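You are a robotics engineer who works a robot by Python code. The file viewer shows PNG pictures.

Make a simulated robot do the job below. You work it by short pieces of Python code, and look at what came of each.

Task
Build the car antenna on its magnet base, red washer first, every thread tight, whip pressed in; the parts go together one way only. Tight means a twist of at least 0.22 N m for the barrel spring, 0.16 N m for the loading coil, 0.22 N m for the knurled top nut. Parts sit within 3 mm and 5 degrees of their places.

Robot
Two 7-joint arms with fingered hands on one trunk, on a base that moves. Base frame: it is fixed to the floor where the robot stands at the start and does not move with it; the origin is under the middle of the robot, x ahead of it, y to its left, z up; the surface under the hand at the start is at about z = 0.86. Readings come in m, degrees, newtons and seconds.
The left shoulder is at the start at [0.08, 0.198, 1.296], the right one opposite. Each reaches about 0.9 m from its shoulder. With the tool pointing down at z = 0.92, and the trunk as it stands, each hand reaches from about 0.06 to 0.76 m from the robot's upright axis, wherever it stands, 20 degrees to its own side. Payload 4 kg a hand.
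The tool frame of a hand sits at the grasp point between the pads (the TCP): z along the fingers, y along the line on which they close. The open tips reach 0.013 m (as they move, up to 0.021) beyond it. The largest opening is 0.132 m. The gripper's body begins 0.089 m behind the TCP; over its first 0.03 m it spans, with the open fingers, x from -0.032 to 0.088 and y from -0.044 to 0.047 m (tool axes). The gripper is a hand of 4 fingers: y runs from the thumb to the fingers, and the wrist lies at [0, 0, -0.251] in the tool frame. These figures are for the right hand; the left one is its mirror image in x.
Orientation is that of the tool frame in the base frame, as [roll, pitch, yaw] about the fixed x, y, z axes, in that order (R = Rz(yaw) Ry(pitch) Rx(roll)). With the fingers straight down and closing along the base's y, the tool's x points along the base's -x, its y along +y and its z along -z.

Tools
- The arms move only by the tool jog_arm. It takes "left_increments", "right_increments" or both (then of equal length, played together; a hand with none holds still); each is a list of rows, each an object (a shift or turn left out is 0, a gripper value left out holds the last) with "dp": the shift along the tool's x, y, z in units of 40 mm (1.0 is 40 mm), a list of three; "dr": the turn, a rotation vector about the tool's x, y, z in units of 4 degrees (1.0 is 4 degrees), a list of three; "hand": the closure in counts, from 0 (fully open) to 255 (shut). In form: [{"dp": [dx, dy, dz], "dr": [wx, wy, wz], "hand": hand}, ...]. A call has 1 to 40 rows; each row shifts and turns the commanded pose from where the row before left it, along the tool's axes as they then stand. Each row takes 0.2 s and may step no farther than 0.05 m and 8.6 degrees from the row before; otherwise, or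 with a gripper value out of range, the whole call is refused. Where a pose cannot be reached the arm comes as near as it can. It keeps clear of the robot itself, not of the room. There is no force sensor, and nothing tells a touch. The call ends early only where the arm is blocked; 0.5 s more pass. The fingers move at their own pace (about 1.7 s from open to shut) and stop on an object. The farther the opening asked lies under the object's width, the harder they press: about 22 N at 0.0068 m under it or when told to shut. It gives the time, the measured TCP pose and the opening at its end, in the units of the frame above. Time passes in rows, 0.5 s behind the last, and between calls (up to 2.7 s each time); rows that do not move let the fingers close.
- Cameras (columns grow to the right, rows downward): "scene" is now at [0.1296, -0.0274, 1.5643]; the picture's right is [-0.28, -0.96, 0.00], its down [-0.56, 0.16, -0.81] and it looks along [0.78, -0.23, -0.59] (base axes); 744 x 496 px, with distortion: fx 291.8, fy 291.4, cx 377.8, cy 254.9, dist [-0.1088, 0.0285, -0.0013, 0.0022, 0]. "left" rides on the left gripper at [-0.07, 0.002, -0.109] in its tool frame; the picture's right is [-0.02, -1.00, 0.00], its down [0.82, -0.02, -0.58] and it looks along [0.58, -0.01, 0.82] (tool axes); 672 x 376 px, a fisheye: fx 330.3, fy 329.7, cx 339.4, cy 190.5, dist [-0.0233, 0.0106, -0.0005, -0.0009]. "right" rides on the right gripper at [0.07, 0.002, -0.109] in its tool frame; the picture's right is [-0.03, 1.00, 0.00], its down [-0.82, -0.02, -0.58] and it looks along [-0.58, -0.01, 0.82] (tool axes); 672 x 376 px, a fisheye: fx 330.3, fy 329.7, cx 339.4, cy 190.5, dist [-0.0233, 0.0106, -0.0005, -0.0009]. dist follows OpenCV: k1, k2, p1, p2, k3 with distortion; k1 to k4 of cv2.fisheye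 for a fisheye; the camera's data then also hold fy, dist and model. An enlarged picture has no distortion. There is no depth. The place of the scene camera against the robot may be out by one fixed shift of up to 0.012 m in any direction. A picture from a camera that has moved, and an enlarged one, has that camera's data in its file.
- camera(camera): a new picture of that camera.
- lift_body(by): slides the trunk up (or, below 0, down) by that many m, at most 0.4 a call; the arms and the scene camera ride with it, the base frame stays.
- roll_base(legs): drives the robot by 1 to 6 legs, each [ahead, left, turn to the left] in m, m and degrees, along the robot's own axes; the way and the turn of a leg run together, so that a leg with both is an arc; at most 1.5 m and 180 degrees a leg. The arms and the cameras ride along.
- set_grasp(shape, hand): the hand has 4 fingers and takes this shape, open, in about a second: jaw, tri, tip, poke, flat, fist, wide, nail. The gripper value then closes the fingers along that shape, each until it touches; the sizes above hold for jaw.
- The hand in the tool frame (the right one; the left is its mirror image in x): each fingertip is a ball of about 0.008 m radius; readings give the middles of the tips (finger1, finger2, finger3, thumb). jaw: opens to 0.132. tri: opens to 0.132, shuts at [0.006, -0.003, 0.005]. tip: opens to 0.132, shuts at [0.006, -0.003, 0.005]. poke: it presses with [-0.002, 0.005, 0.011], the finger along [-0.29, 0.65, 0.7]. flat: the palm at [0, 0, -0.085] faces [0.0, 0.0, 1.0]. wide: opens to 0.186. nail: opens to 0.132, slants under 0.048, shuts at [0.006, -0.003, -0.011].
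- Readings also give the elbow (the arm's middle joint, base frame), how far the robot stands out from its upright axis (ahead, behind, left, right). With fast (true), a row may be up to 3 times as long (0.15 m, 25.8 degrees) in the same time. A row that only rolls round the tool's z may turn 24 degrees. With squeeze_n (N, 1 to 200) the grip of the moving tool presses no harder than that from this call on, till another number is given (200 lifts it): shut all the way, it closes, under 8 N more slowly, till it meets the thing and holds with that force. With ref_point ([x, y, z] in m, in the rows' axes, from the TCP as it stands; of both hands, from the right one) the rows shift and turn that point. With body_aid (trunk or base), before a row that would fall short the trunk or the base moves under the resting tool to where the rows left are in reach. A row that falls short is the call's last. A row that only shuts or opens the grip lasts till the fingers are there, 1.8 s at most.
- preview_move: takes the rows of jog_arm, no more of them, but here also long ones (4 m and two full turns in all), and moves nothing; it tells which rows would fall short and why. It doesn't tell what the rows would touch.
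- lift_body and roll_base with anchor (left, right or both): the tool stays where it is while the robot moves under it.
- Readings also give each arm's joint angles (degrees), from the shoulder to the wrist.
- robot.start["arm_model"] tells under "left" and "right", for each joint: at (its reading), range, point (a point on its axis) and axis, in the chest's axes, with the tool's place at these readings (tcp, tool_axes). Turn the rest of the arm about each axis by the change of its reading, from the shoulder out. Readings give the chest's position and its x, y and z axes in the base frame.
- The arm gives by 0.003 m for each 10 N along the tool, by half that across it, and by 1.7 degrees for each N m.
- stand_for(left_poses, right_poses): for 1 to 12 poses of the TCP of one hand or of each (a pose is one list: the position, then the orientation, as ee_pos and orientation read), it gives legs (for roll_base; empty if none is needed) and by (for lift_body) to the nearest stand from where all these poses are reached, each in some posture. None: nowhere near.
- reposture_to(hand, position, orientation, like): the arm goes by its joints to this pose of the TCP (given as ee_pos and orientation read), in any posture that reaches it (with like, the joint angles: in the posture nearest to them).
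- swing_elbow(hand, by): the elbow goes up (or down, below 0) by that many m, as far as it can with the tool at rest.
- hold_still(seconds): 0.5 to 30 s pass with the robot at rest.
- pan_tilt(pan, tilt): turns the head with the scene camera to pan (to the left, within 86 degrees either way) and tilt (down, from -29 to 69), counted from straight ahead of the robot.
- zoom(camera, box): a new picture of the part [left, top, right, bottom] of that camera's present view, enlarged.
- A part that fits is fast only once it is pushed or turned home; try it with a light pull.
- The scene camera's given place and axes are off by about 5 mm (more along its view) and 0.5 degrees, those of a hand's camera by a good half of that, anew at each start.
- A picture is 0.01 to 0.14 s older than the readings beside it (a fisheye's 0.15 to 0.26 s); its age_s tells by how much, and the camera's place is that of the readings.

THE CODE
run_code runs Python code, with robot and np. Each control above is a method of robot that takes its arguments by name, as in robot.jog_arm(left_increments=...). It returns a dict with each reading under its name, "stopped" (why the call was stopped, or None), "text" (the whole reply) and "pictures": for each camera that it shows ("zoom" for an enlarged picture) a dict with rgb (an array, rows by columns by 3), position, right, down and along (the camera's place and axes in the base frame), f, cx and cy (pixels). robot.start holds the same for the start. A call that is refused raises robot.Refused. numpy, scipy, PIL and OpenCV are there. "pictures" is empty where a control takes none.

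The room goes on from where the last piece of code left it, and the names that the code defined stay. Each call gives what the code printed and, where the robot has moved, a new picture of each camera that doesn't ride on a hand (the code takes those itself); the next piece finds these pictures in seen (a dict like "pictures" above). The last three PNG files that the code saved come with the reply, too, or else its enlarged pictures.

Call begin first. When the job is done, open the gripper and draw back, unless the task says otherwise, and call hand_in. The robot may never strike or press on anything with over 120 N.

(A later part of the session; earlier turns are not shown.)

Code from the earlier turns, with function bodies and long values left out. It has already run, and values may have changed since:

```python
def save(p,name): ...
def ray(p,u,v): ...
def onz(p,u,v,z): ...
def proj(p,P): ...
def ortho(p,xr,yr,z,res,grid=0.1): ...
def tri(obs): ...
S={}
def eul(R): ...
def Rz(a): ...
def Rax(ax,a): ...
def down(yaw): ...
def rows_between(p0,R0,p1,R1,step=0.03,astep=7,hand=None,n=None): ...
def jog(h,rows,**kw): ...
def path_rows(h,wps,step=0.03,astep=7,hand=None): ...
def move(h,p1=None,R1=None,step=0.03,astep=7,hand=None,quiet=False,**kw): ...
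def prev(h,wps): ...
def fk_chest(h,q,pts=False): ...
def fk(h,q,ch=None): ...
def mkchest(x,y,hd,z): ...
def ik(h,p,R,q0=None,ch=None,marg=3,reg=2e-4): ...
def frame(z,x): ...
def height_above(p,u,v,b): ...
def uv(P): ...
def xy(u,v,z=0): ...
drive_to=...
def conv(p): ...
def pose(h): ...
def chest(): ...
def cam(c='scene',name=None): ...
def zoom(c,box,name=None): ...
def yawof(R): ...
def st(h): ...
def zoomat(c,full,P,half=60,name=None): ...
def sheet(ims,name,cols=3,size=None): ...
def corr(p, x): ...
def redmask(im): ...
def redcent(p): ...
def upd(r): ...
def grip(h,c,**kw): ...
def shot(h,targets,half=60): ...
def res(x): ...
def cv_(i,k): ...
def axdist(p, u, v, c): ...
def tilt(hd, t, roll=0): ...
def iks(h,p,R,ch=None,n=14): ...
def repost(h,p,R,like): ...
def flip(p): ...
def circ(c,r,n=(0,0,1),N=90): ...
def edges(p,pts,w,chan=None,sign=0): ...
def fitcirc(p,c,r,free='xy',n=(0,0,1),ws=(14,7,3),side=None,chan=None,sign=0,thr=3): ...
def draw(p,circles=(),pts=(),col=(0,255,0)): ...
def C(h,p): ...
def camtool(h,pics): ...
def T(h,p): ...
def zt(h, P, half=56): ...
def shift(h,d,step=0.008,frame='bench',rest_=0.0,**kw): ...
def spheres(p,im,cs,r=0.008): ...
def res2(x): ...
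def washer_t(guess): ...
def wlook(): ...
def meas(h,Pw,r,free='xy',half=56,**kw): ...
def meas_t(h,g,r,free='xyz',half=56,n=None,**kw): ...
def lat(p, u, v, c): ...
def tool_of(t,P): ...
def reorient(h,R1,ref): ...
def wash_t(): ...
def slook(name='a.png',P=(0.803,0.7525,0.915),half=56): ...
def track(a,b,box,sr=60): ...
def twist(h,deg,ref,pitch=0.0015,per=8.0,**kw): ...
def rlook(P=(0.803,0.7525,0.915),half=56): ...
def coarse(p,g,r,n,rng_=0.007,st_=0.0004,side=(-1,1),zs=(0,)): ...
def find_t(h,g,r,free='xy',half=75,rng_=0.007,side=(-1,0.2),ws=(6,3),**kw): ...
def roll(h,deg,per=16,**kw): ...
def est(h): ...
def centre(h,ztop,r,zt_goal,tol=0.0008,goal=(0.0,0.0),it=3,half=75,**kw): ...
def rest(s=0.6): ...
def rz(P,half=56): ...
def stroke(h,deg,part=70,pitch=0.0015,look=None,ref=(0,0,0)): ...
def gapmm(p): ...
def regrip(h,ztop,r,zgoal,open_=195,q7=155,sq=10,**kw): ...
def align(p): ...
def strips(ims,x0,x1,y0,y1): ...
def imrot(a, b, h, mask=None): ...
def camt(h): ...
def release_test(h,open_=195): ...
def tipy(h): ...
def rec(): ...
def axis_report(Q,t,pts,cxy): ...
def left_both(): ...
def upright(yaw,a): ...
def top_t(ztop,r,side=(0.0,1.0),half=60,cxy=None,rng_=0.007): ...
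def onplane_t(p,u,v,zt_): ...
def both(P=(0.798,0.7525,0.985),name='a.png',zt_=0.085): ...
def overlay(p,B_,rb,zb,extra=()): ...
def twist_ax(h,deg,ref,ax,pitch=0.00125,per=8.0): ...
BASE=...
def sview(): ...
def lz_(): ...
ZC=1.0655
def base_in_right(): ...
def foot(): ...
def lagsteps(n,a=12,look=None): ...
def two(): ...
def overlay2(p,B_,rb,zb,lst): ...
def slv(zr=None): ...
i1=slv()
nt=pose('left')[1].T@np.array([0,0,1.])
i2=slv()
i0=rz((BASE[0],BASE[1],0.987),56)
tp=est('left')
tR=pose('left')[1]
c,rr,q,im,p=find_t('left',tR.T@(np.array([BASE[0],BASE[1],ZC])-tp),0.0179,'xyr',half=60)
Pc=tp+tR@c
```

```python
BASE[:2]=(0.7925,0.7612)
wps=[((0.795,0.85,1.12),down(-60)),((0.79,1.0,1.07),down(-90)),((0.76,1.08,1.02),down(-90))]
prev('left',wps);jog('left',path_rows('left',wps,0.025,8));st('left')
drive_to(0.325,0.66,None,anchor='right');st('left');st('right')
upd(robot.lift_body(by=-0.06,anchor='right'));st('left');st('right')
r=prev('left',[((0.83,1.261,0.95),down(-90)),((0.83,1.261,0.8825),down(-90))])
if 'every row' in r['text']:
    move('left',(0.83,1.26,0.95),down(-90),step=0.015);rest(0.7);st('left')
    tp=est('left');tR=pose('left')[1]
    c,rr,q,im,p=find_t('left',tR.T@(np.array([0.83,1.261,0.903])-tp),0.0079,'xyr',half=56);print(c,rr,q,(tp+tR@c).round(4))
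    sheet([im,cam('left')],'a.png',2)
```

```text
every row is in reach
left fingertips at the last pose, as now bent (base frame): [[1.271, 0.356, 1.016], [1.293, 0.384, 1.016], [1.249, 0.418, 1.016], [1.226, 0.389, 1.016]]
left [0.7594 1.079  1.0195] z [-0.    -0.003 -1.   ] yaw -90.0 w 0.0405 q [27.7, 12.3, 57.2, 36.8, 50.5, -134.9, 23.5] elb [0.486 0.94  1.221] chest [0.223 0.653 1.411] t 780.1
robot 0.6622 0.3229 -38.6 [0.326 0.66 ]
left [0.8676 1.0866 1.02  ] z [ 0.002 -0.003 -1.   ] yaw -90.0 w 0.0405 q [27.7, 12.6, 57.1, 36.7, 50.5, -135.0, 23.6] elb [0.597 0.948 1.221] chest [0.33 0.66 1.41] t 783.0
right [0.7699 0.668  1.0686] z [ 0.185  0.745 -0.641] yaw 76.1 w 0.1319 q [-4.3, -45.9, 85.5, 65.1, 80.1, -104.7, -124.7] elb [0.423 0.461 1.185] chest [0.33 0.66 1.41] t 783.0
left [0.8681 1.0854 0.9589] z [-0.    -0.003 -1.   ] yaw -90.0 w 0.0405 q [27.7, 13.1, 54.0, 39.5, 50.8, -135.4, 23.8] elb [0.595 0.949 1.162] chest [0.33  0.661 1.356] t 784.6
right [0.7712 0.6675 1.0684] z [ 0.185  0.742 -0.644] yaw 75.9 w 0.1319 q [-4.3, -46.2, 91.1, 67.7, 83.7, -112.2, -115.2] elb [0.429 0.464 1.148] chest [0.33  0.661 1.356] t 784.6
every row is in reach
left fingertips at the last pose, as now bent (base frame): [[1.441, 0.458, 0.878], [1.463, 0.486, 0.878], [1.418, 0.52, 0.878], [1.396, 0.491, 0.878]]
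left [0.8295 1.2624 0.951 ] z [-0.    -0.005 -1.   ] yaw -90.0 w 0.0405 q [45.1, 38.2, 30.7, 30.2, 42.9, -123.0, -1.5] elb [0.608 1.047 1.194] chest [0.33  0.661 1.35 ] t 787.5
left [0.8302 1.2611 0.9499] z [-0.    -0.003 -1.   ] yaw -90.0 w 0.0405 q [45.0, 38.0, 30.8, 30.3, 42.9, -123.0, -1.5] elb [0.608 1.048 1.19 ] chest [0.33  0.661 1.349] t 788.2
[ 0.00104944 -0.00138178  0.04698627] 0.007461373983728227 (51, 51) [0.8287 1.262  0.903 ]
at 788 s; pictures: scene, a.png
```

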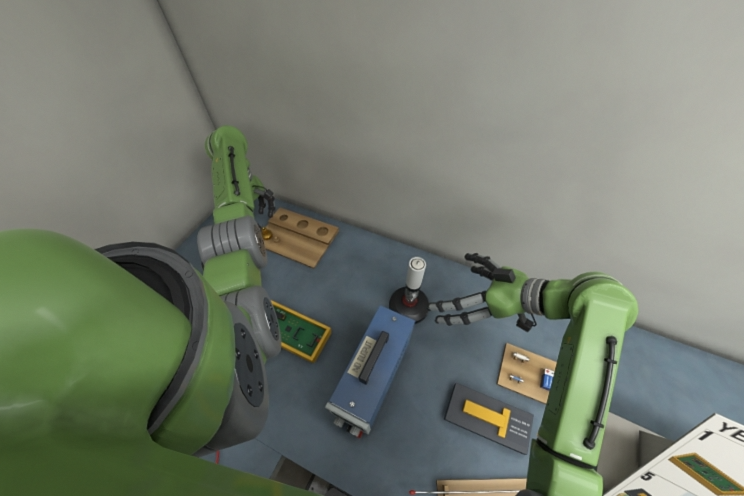

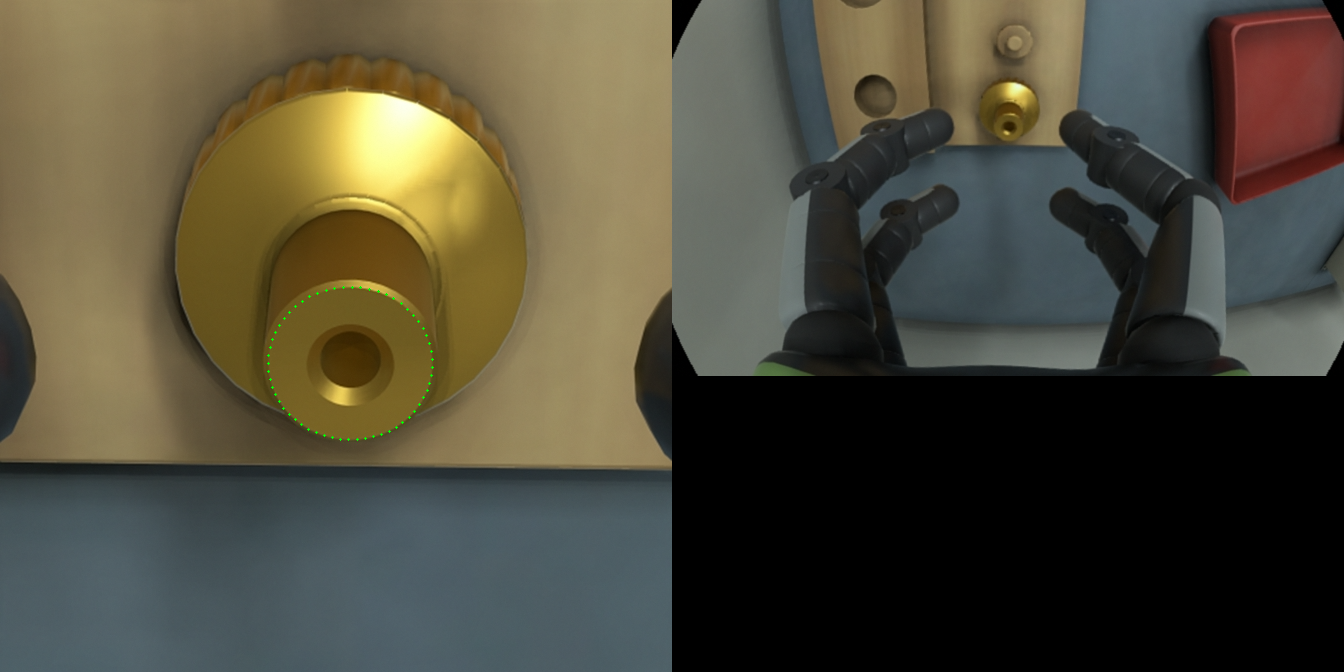

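```python
nt=tR.T@np.array([0,0,1.])
for zz in (0.878,0.880,0.882):
    k_,rk,q=fitcirc(p,c-nt*(0.903-zz),0.018,'zr',n=nt,ws=(10,5,3));print((tp+tR@k_).round(4),round(rk,4),q)
GN=(0.0008,-0.0002)
grip('left',184);rest(0.5)
shift('left',[c[0]-GN[0],c[1]-GN[1],c[2]+0.008],frame='tool',step=0.008,rest_=0.7)
c,im=centre('left',0.903,0.0075,-0.008,goal=GN,half=75);st('left')
sheet([im,rz((0.83,1.261,0.89),30)],'a.png',2)
```

```text
[0.8287 1.262  0.8794] 0.0177 (45, 83)
[0.8287 1.262  0.8794] 0.0177 (45, 83)
[0.8287 1.262  0.8794] 0.0177 (45, 83)
  centre [ 0.4 -0.9  0.9] 7.53 (51, 51)
  centre [-0.9  1.  -0.2] 7.47 (49, 50)
  centre [-0.4  0.  -0.3] 7.43 (50, 51)
left [0.8294 1.262  0.8946] z [ 0.002 -0.003 -1.   ] yaw -90.0 w 0.0374 q [45.1, 40.0, 22.1, 29.7, 36.8, -112.1, -7.7] elb [0.606 1.045 1.176] chest [0.33  0.661 1.349] t 794.2
at 794 s; pictures: scene, a.png
```

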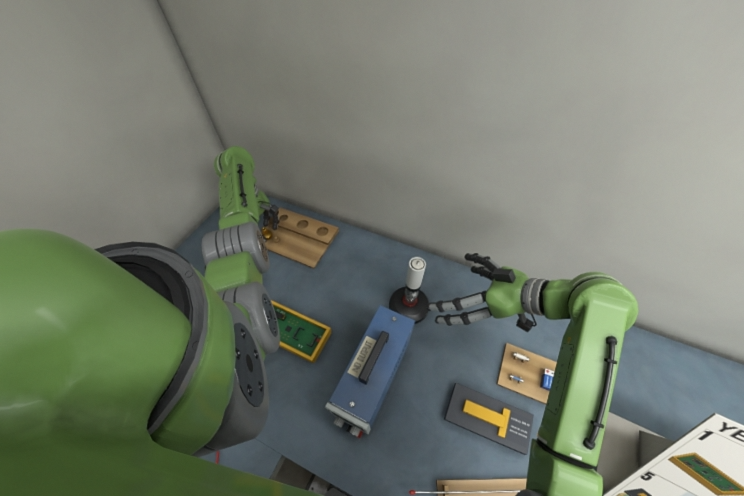

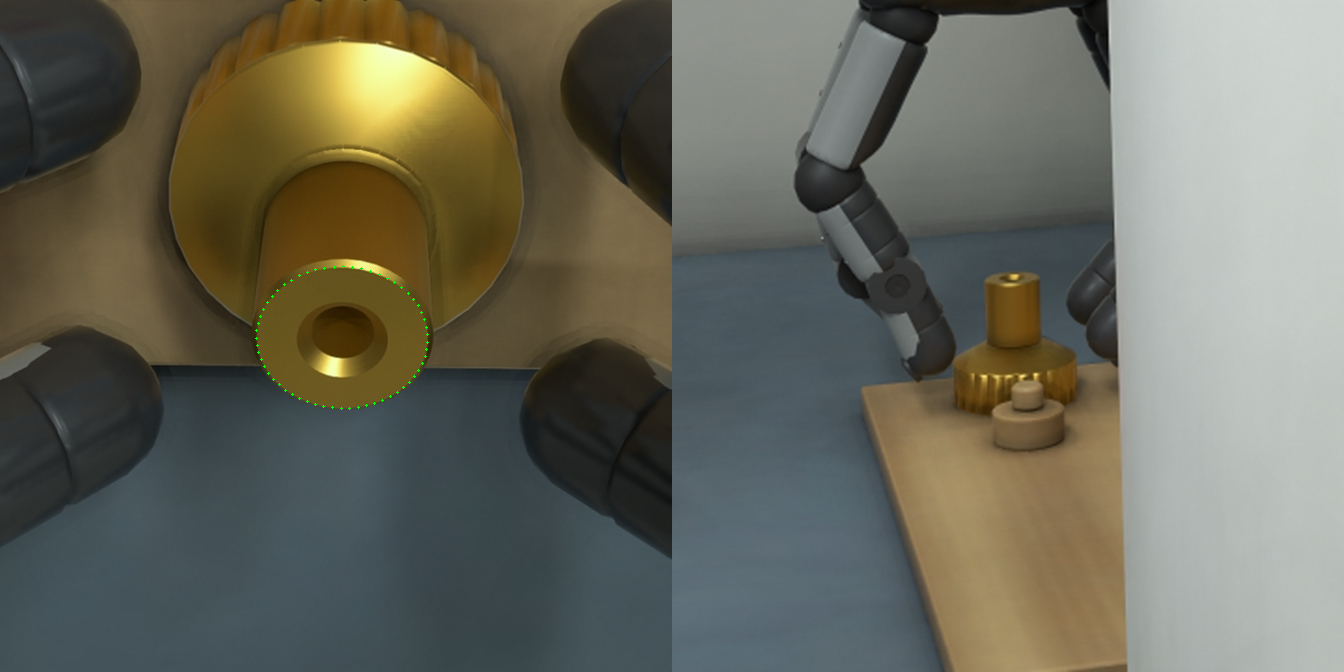

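```python
shift('left',[0.0002,0,0.0125],frame='tool',step=0.003,rest_=0.7);st('left')
c,im0=centre('left',0.903,0.0075,-0.021,goal=GN,half=90,it=1)
i0=rz((0.83,1.261,0.885),30)
if c is not None and np.hypot(c[0]-GN[0],c[1]-GN[1])<0.002 and c[2]<-0.0195:
    grip('left',255,squeeze_n=8);rest(1.0);print(S['left_fingertips'])
    shift('left',[0,0,0.006],step=0.002);shift('left',[0,0,0.016],step=0.005,rest_=0.8);st('left');print(S['left_fingertips'])
    c1,rr,q,im,p=find_t('left',c,0.0075,'xyr',half=90,rng_=0.004);print(c1,rr,q)
    sheet([im0,i0,im,rz((0.83,1.261,0.90),30)],'a.png',2,size=600)
else: sheet([im0,i0],'a.png',2)
```

```text
left [0.8286 1.2603 0.8817] z [ 0.003 -0.003 -1.   ] yaw -90.0 w 0.0374 q [45.1, 40.7, 20.0, 29.3, 35.5, -109.3, -9.1] elb [0.606 1.046 1.171] chest [0.331 0.663 1.349] t 796.3
  centre [0.9 0.2 0. ] 7.46 (44, 51)
[[-0.018, 0.0135, 0.0043], [0.0181, 0.017, 0.0042], [0.0179, -0.0137, 0.0042], [-0.0192, -0.0077, 0.0059]]
left [0.8278 1.2592 0.9061] z [-0.002 -0.003 -1.   ] yaw -90.1 w 0.0101 q [45.1, 38.5, 25.0, 30.0, 38.1, -114.6, -6.3] elb [0.606 1.042 1.176] chest [0.329 0.662 1.35 ] t 801.5
[[-0.018, 0.0135, 0.0043], [0.0181, 0.017, 0.0042], [0.0179, -0.0137, 0.0042], [-0.0192, -0.0077, 0.0059]]
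[ 0.00293026  0.00183693 -0.02098307] 0.007575980140086161 (45, 50)
at 802 s; pictures: scene, a.png
```

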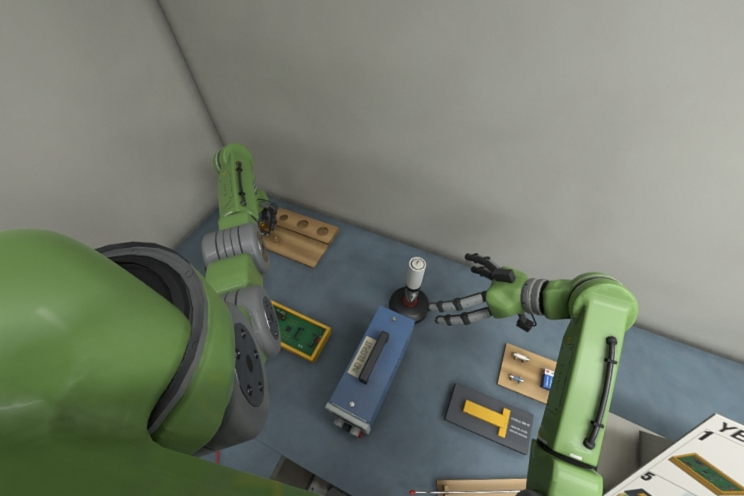

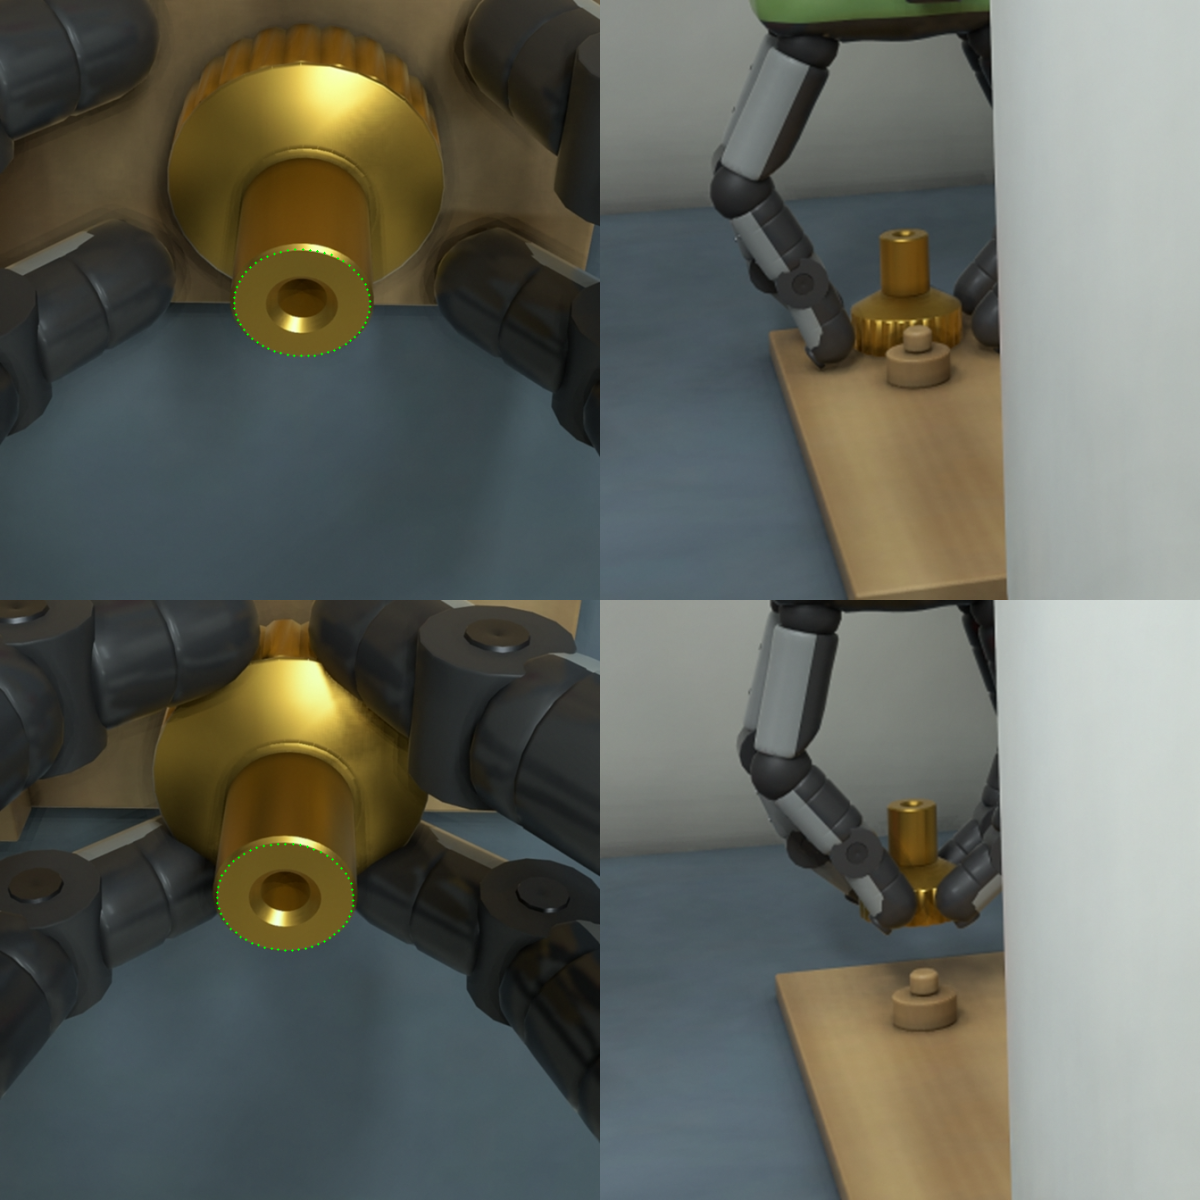

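```python
NT=c1.copy()
wps=[((0.825,1.25,0.97),None),((0.79,1.10,1.01),None),((0.78,1.0,1.03),down(-100))]
jog('left',path_rows('left',wps,0.015,7));st('left')
upd(robot.lift_body(by=0.06,anchor='right'));st('left');st('right')
drive_to(0.245,0.655,None,anchor='both');st('left');st('right')
wps=[((0.79,0.92,1.11),down(-105)),((BASE[0],BASE[1],1.105),down(-105))]
r=prev('left',wps)
if 'every row' in r['text']:
    jog('left',path_rows('left',wps,0.02,7));rest(0.8);st('left')
    Q1=rz((BASE[0],BASE[1],1.095),56);t1=(est('left'),pose('left')[1])
    r=prev('left',[((BASE[0],BASE[1],1.105),down(-14))])
    if 'every row' in r['text']:
        move('left',(BASE[0],BASE[1],1.105),down(-14),astep=8);rest(0.8)
    Q2=rz((BASE[0],BASE[1],1.095),56);t2=(est('left'),pose('left')[1])
    c1,rr,q,im,p=find_t('left',NT,0.0075,'xyr',half=120,rng_=0.004);print(c1,rr,q)
    sheet([Q1,Q2,im],'a.png',2)
```

```text
left [0.7816 0.9964 1.0262] z [ 0.001  0.005 -1.   ] yaw -99.9 w 0.0084 q [21.6, -22.9, 95.5, 44.2, 68.9, -158.5, 38.4] elb [0.509 0.892 1.176] chest [0.33  0.661 1.345] t 806.8
left [0.7808 0.9969 1.0871] z [ 0.001  0.005 -1.   ] yaw -99.9 w 0.0084 q [21.6, -23.2, 96.1, 43.9, 69.1, -158.7, 38.6] elb [0.509 0.893 1.232] chest [0.331 0.66  1.403] t 808.2
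right [0.7725 0.669  1.0677] z [ 0.184  0.745 -0.641] yaw 76.0 w 0.1319 q [-4.4, -45.8, 86.3, 65.2, 80.5, -105.6, -123.5] elb [0.42  0.462 1.182] chest [0.331 0.66  1.403] t 808.2
robot 0.5973 0.3679 -38.6 [0.247 0.656]
left [0.7821 0.9976 1.087 ] z [-0.001  0.007 -1.   ] yaw -100.0 w 0.0088 q [18.8, 2.3, 79.0, 33.3, 63.0, -151.9, 35.4] elb [0.498 0.907 1.246] chest [0.251 0.655 1.402] t 810.7
right [0.7721 0.6685 1.0677] z [ 0.184  0.745 -0.641] yaw 76.0 w 0.1319 q [-4.5, -22.6, 79.2, 48.5, 80.2, -104.9, -124.2] elb [0.417 0.461 1.186] chest [0.251 0.655 1.402] t 810.7
every row is in reach
left fingertips at the last pose, as now bent (base frame): [[1.086, 0.095, 1.1], [1.117, 0.114, 1.1], [1.099, 0.138, 1.1], [1.072, 0.112, 1.099]]
left [0.7888 0.7619 1.1066] z [ 0.    -0.006 -1.   ] yaw -104.8 w 0.0084 q [-9.9, 0.7, 90.9, 21.1, 60.1, -147.5, 55.9] elb [0.496 0.82  1.276] chest [0.25  0.655 1.401] t 815.1
every row is in reach
left fingertips at the last pose, as now bent (base frame): [[1.116, 0.108, 1.099], [1.097, 0.139, 1.099], [1.073, 0.121, 1.099], [1.1, 0.095, 1.098]]
left [0.7961 0.7612 1.1048] z [-0.002  0.006 -1.   ] yaw -13.9 w 0.008 q [-10.2, 3.6, 91.6, 16.0, 57.3, -144.8, 144.7] elb [0.501 0.816 1.279] chest [0.251 0.656 1.396] t 817.9
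[ 0.00245715  0.00149845 -0.02098307] 0.007685953366402866 (45, 51)
at 819 s; pictures: scene, a.png
```

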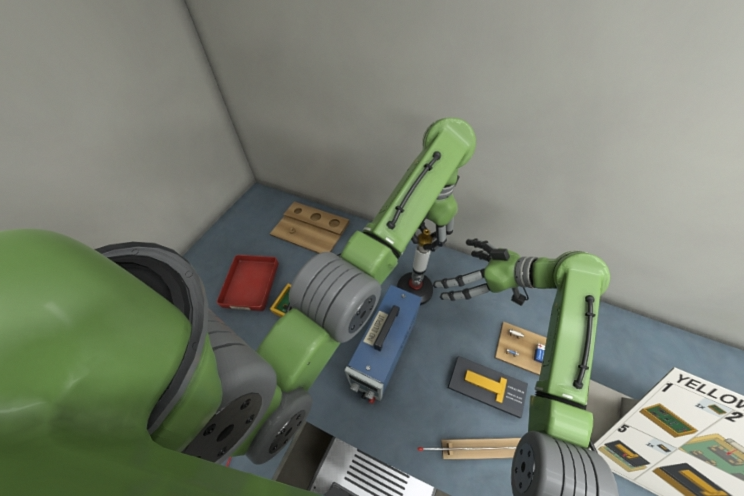

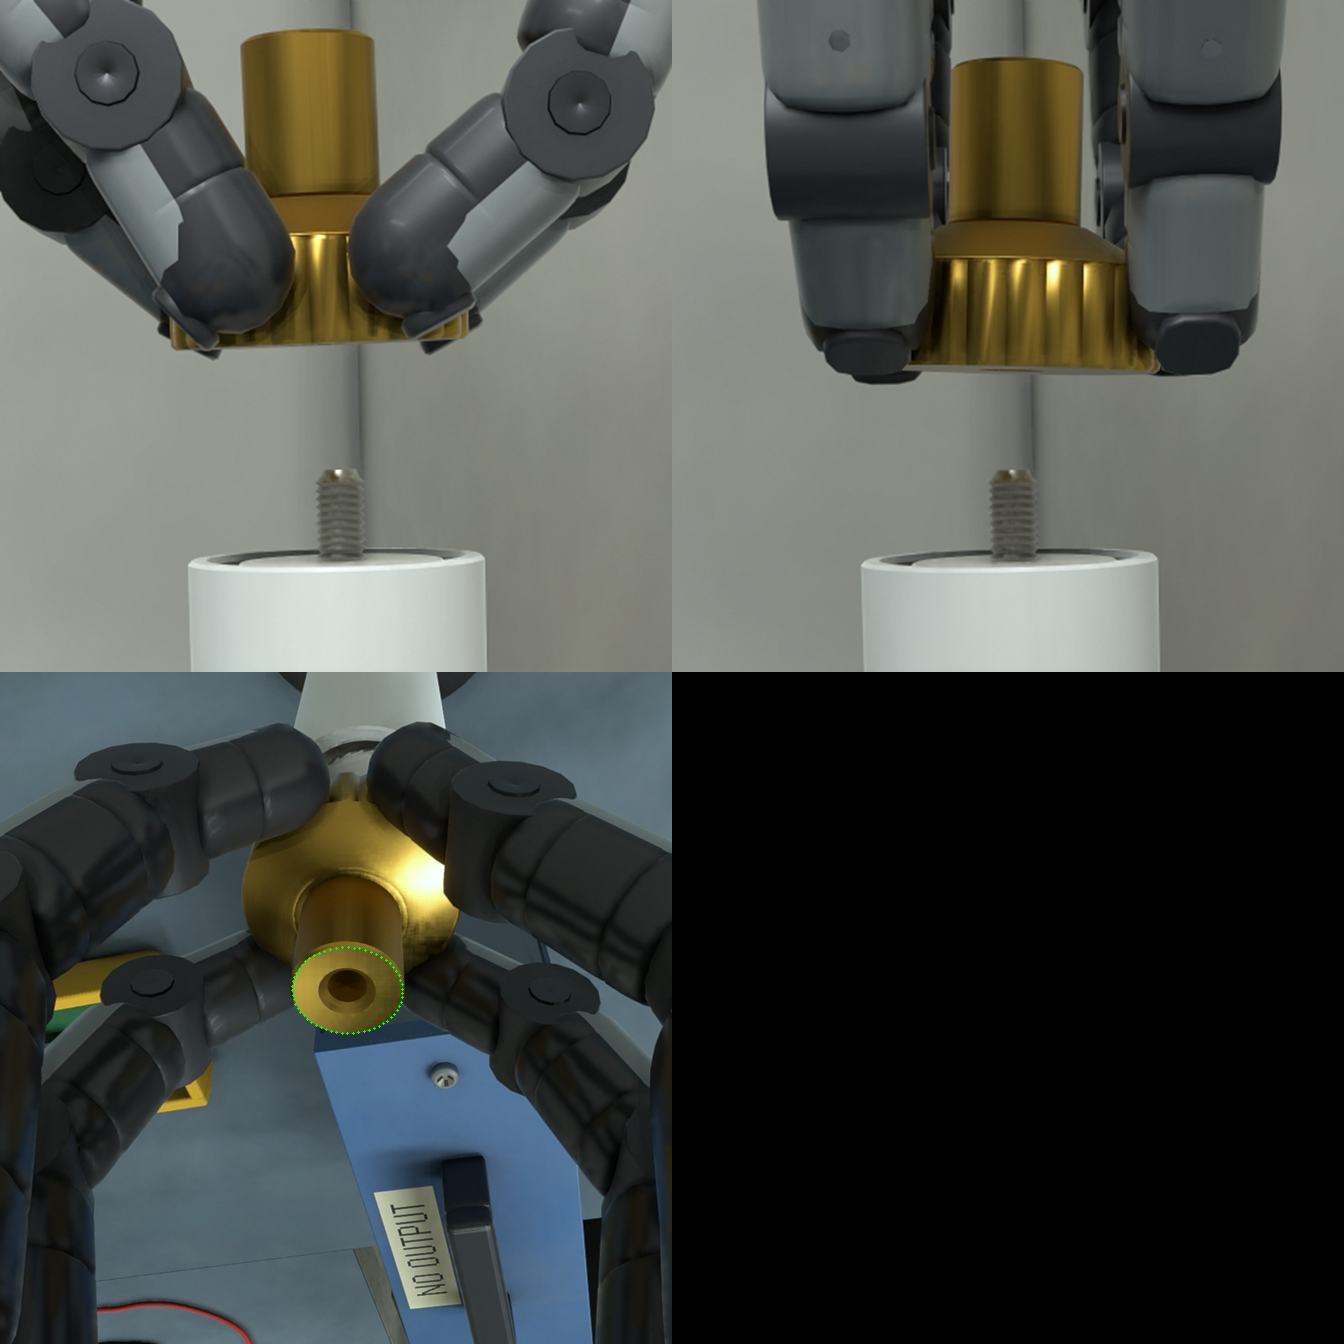

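```python
CB=np.array([0.0041,0.002,0.0155]);CA=np.array([0.053,0.0185,1.]);CA/=np.linalg.norm(CA)
reorient('left',upright(-14,CA),CB);rest(0.8);st('left');print('axis',(pose('left')[1]@CA).round(4))
Pb=est('left')+pose('left')[1]@CB;print(Pb)
shift('left',np.array([BASE[0],BASE[1],1.083])-Pb,step=0.004,rest_=0.8)
def nutlook():
    tR=pose('left')[1];Pb=est('left')+tR@CB;nt=tR.T@np.array([0,0,1.])
    z=zt('left',(0.003,0,0.02),80);p=T('left',z)
    top=CB-CA*0.0372
    im=draw(p,[(top,0.0075,CA),(CB-nt*(Pb[2]-1.0655),0.0179,nt),(CB-nt*(Pb[2]-0.9865),0.0179,nt)])
    print('bottom',Pb.round(4),S['left_width'])
    return [im,rz((BASE[0],BASE[1],1.085),56)]
sheet(nutlook(),'a.png',2)
```

```text
left [0.7945 0.7602 1.1038] z [ 0.049 -0.034 -0.998] yaw -14.2 w 0.0081 q [-9.2, -1.6, 93.7, 21.0, 56.8, -141.7, 141.8] elb [0.492 0.821 1.269] chest [0.251 0.656 1.396] t 820.3
axis [ 0.0022 -0.0031 -1.    ]
[0.79312679 0.76379757 1.08817902]
bottom [0.7916 0.762  1.0827] 0.0081
at 822 s; pictures: scene, a.png
```

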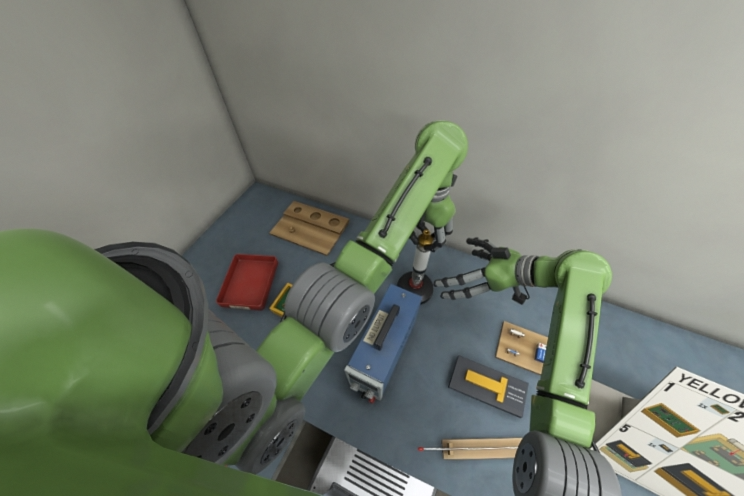

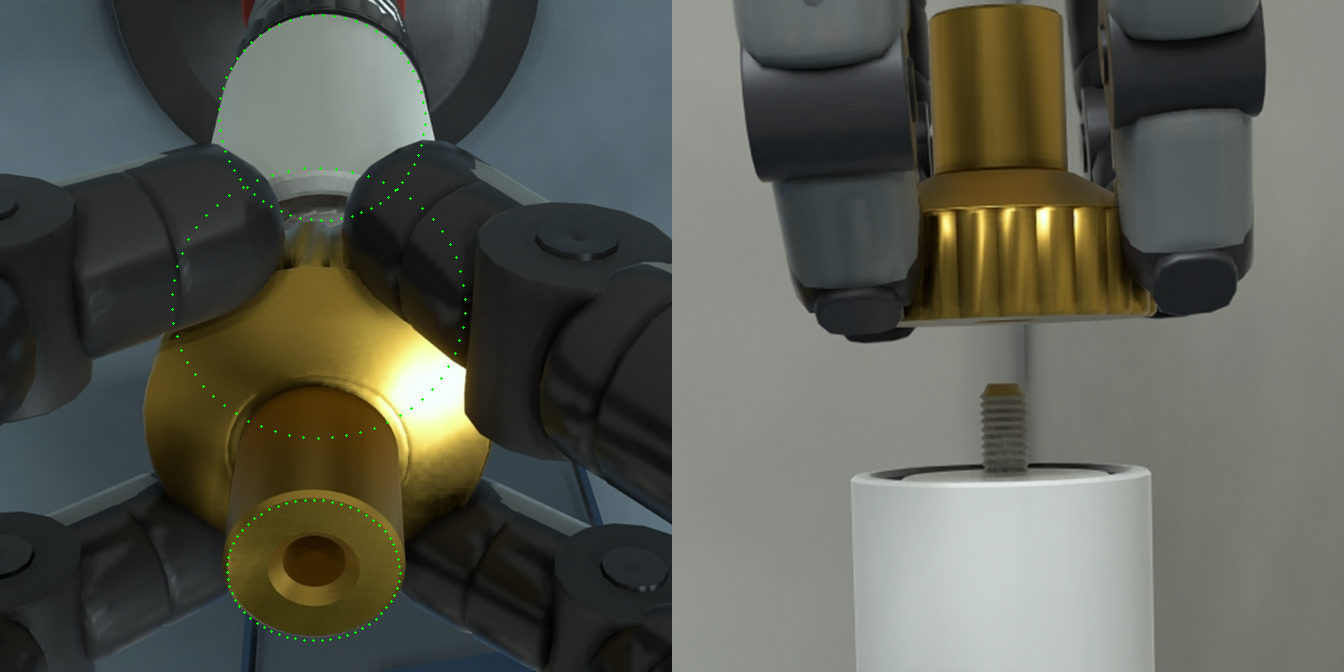

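```python
nt=pose('left')[1].T@np.array([0,0,1.])
shift('left',np.array([0.0002,-0.0005,0])-nt*0.006,frame='tool',step=0.003,rest_=0.7)
ims=nutlook();ref=ims[1];tot=0
for k in range(5):
    shift('left',-nt*0.0017,frame='tool',step=0.001,rest_=0.7);r_=rz((BASE[0],BASE[1],1.085),56);tot+=1.7
    d1,m1=track(ref,r_,(255,110,440,330),90);d0,m0=track(ref,r_,(160,500,500,640),30)
    db,mb=track(ref,r_,(150,470,215,560),30)
    mv=(d1-db)/8.3;print('nut moved mm',mv.round(2),round(m1,2),round(mb,2),est('left').round(4))
    if mv[1]<tot-1.7: break
sheet(ims+nutlook(),'a.png',2,size=600)
```

```text
bottom [0.7916 0.7612 1.0762] 0.0081
nut moved mm [-0.4   1.82] 0.97 0.92 [0.7933 0.7585 1.0902]
nut moved mm [-0.37  2.34] 0.97 0.85 [0.7931 0.7575 1.0899]
nut moved mm [0.3  1.32] 0.97 0.75 [0.7939 0.7574 1.0878]
bottom [0.7912 0.7598 1.072 ] 0.008
at 829 s; pictures: scene, a.png
```

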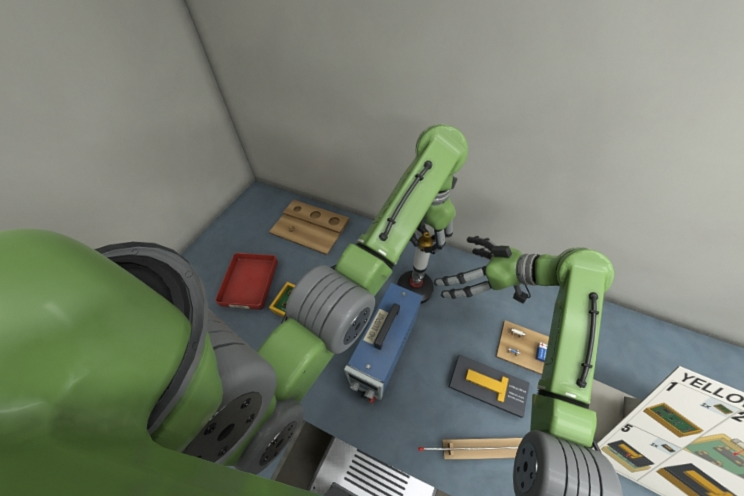

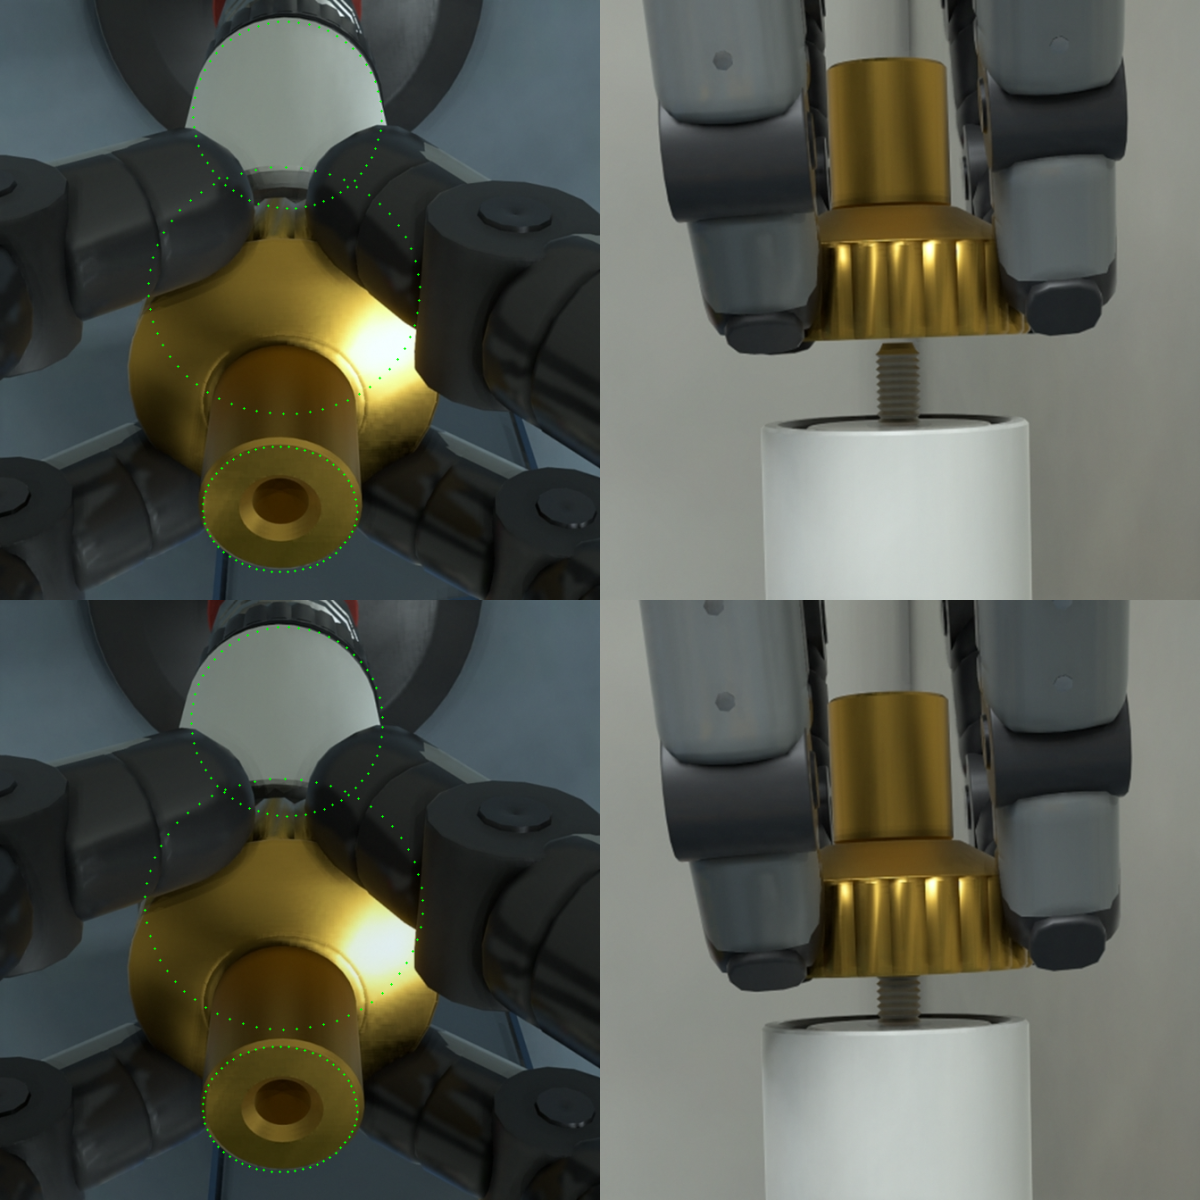

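```python
def nutgap(p):
    im=p['rgb'].astype(float);gold=((im[...,0]-im[...,2])>22)&(im[...,0]>1.35*im[...,2])
    cols=gold[:, 290:375].mean(1)>0.6;top=np.where(cols)[0].min()
    white=(im.min(2)>165)&(abs(im[...,0]-im[...,2])<14);w=white[:,300:380].mean(1)>0.9;ys=np.where(w)[0];ys=ys[ys>380]
    return top,ys.min(),round((ys.min()-top)/8.3,2)
g0=nutgap(rz((BASE[0],BASE[1],1.085),56));print(g0);tot=0
for k in range(4):
    shift('left',-nt*0.0015+np.array([0,0.0003 if k==0 else 0,0]),frame='tool',step=0.001,rest_=0.7);r_=rz((BASE[0],BASE[1],1.085),56);tot+=1.5
    g=nutgap(r_);print(g,est('left').round(4))
    if g0[2]-g[2]<tot-1.4: break
sheet(nutlook(),'a.png',2)
```

```text
(np.int64(103), np.int64(483), np.float64(45.78))
(np.int64(117), np.int64(483), np.float64(44.1)) [0.7939 0.758  1.0867]
(np.int64(128), np.int64(483), np.float64(42.77)) [0.7939 0.7583 1.0846]
(np.int64(129), np.int64(484), np.float64(42.77)) [0.794  0.7579 1.0853]
bottom [0.7913 0.7604 1.0695] 0.0089
at 833 s; pictures: scene, a.png
```

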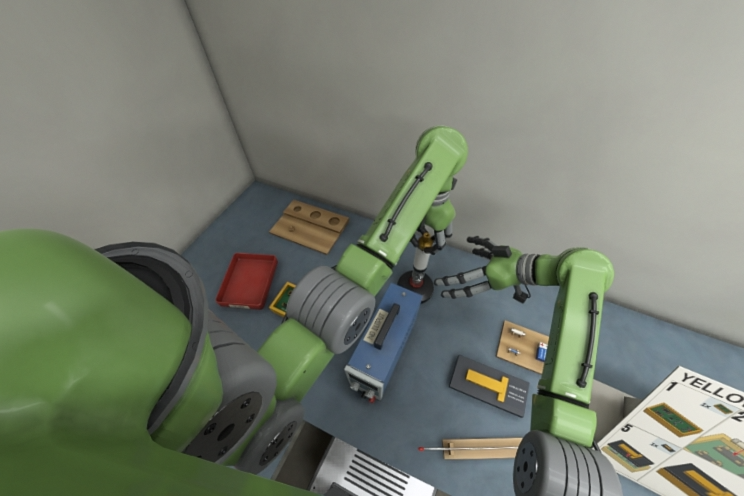

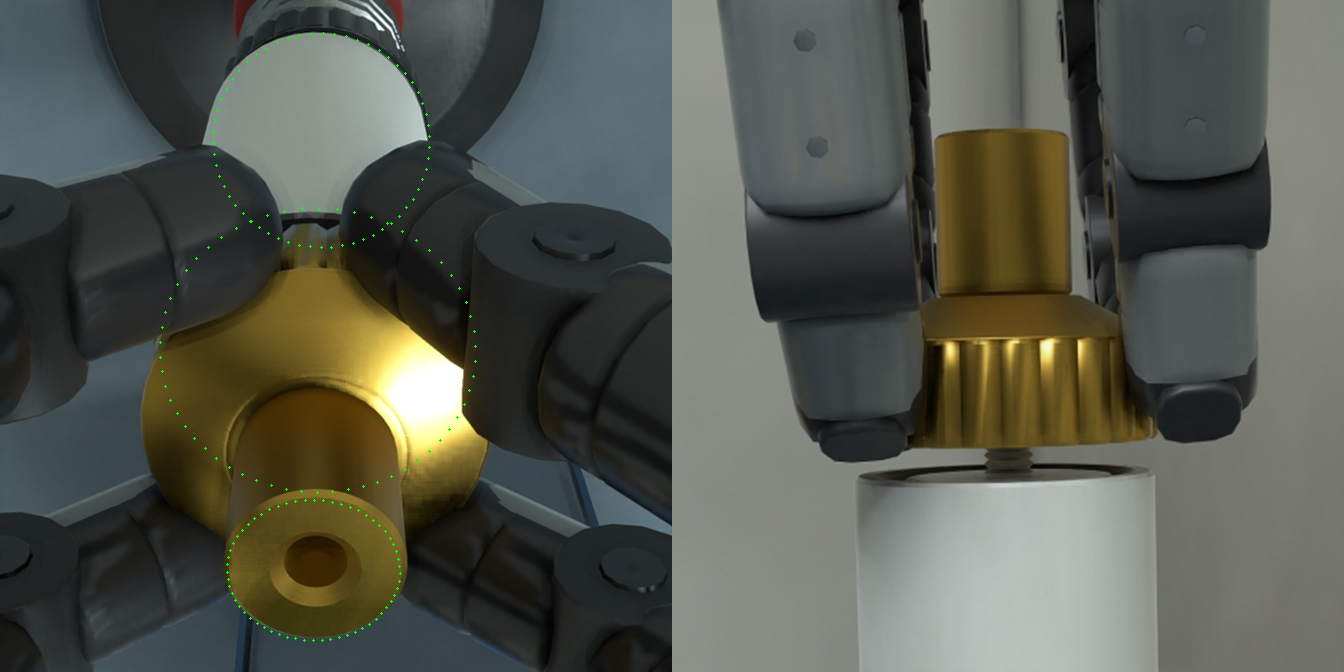

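```python
import inspect
st('left'); st('right')
```

```text
left [0.794  0.7587 1.0841] z [ 0.049 -0.034 -0.998] yaw -14.2 w 0.0089 q [-9.7, -2.0, 89.5, 26.4, 57.9, -143.4, 143.5] elb [0.493 0.821 1.247] chest [0.249 0.655 1.386] t 833.4
right [0.7718 0.6661 1.0676] z [ 0.187  0.743 -0.643] yaw 75.8 w 0.1319 q [-4.5, -24.0, 84.7, 45.0, 80.4, -105.5, -123.4] elb [0.422 0.46  1.182] chest [0.249 0.655 1.386] t 833.4
at 833 s; pictures: none, as the robot has not moved
```

```python
ims=nutlook()
print([type(i) for i in ims])
print(nutgap(ims[1]))
sheet(ims,'a.png',2,700)
```

```text
bottom [0.7913 0.7604 1.0695] 0.0089
[<class 'numpy.ndarray'>, <class 'dict'>]
(np.int64(129), np.int64(484), np.float64(42.77))
at 833 s; pictures: a.png
```

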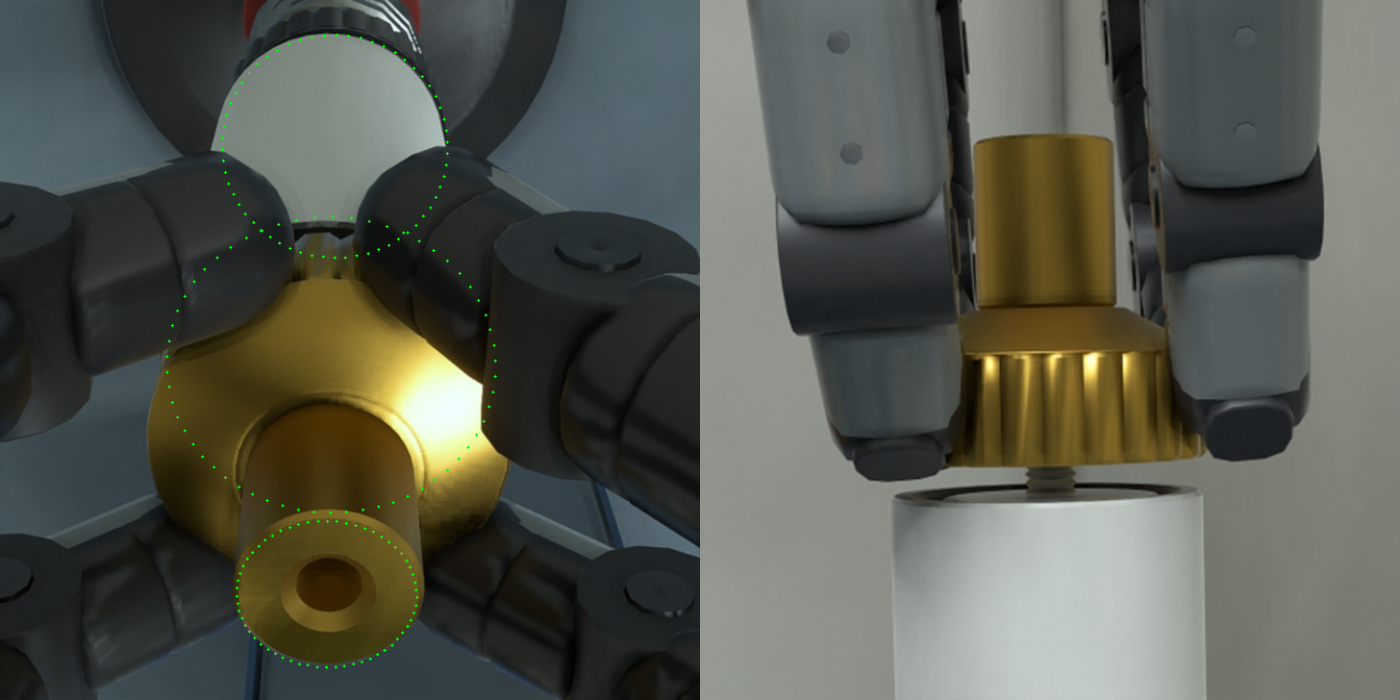

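```python
def bottom():
    return est('left')+pose('left')[1]@CB
B0=bottom();print(B0)
twist_ax('left',60,CB,CA,pitch=0.001);rest(0.7)
print('drift',((bottom()-B0)*1e3).round(1),'axis',(pose('left')[1]@CA).round(3));st('left')
ims=nutlook();print(nutgap(ims[1]))
sheet(ims,'a.png',2,700)
```

```text
[0.79128044 0.76035678 1.06951235]
drift [ 0.3  0.3 -0.8] axis [ 0.003  0.005 -1.   ]
left [0.7913 0.7568 1.0844] z [-0.    -0.051 -0.999] yaw -74.3 w 0.0094 q [-9.1, 0.8, 84.0, 30.7, 67.6, -153.2, 91.6] elb [0.499 0.82  1.237] chest [0.251 0.655 1.385] t 836.2
bottom [0.7916 0.7606 1.0687] 0.0094
Traceback (most recent call last):
  File "code126", line 6, in <module>
    ims=nutlook();print(nutgap(ims[1]))
                        ~~~~~~^^^^^^^^
  File "code123", line 3, in nutgap
    cols=gold[:, 290:375].mean(1)>0.6;top=np.where(cols)[0].min()
                                          ~~~~~~~~~~~~~~~~~~~~~^^
ValueError: zero-size array to reduction operation minimum which has no identity
at 836 s; pictures: scene, 1369_zoom.png, 1371_zoom.png
```

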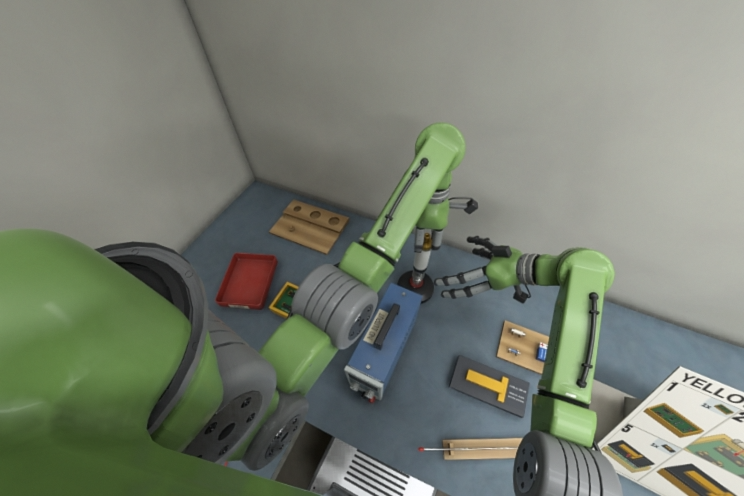

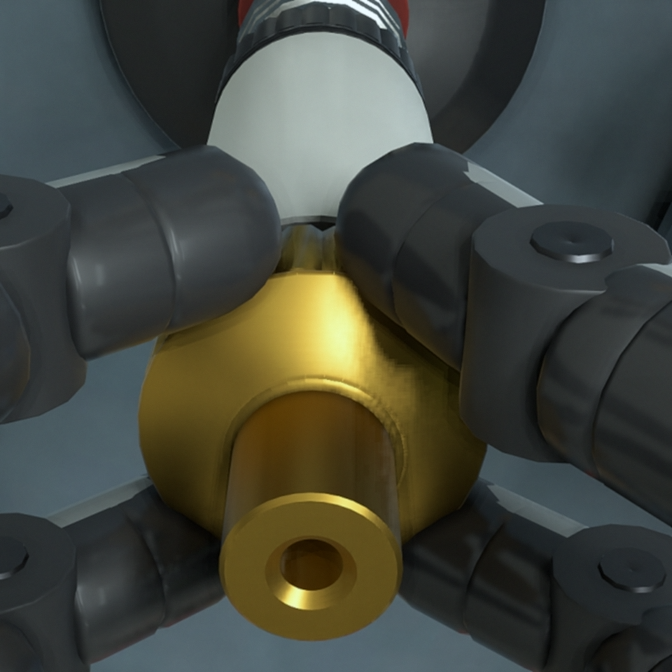

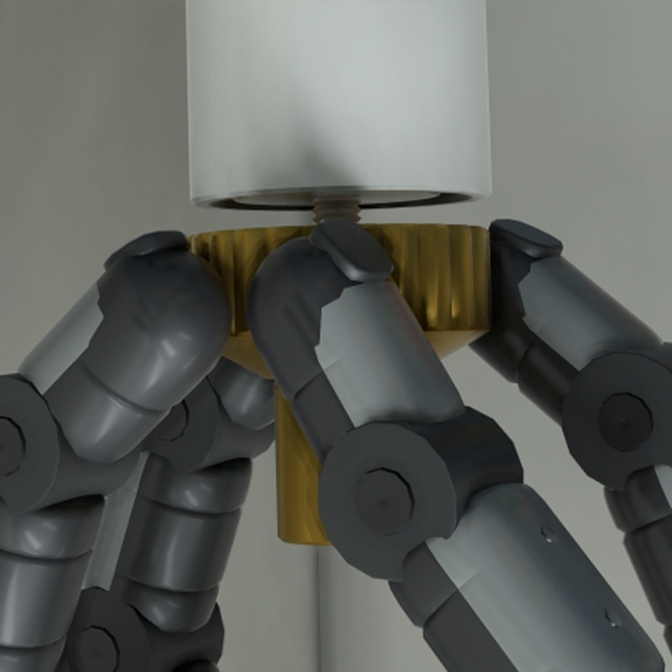

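```python
allims=[]
tot=60
for k in range(2):
    twist_ax('left',70,CB,CA,pitch=0.001);tot+=70;rest(0.7)
    d=bottom()-B0
    print(tot,'drift',(d*1e3).round(1),'axis',(pose('left')[1]@CA).round(3));st('left')
    allims+=nutlook()
    if np.hypot(d[0],d[1])>0.0016 and k==0: shift('left',[-0.7*d[0],-0.7*d[1],0],rest_=0.5)
sheet(allims,'a.png',2,600)
```

```text
130 drift [ 0.9 -0.5 -0.1] axis [ 0.006 -0.001 -1.   ]
left [0.7884 0.7593 1.085 ] z [-0.048 -0.017 -0.999] yaw -144.5 w 0.0093 q [-9.6, 3.2, 81.8, 28.6, 68.8, -156.2, 24.0] elb [0.509 0.819 1.25 ] chest [0.252 0.655 1.395] t 839.2
bottom [0.7922 0.7599 1.0694] 0.0093
200 drift [-0.4 -1.5 -0.8] axis [ 0.003 -0.003 -1.   ]
left [0.7899 0.7625 1.0849] z [-0.03   0.042 -0.999] yaw 145.6 w 0.0093 q [-10.9, 2.5, 80.9, 29.1, 61.9, -152.6, -49.2] elb [0.508 0.815 1.255] chest [0.25  0.654 1.404] t 842.2
bottom [0.7909 0.7589 1.0687] 0.0093
at 842 s; pictures: scene, a.png
```

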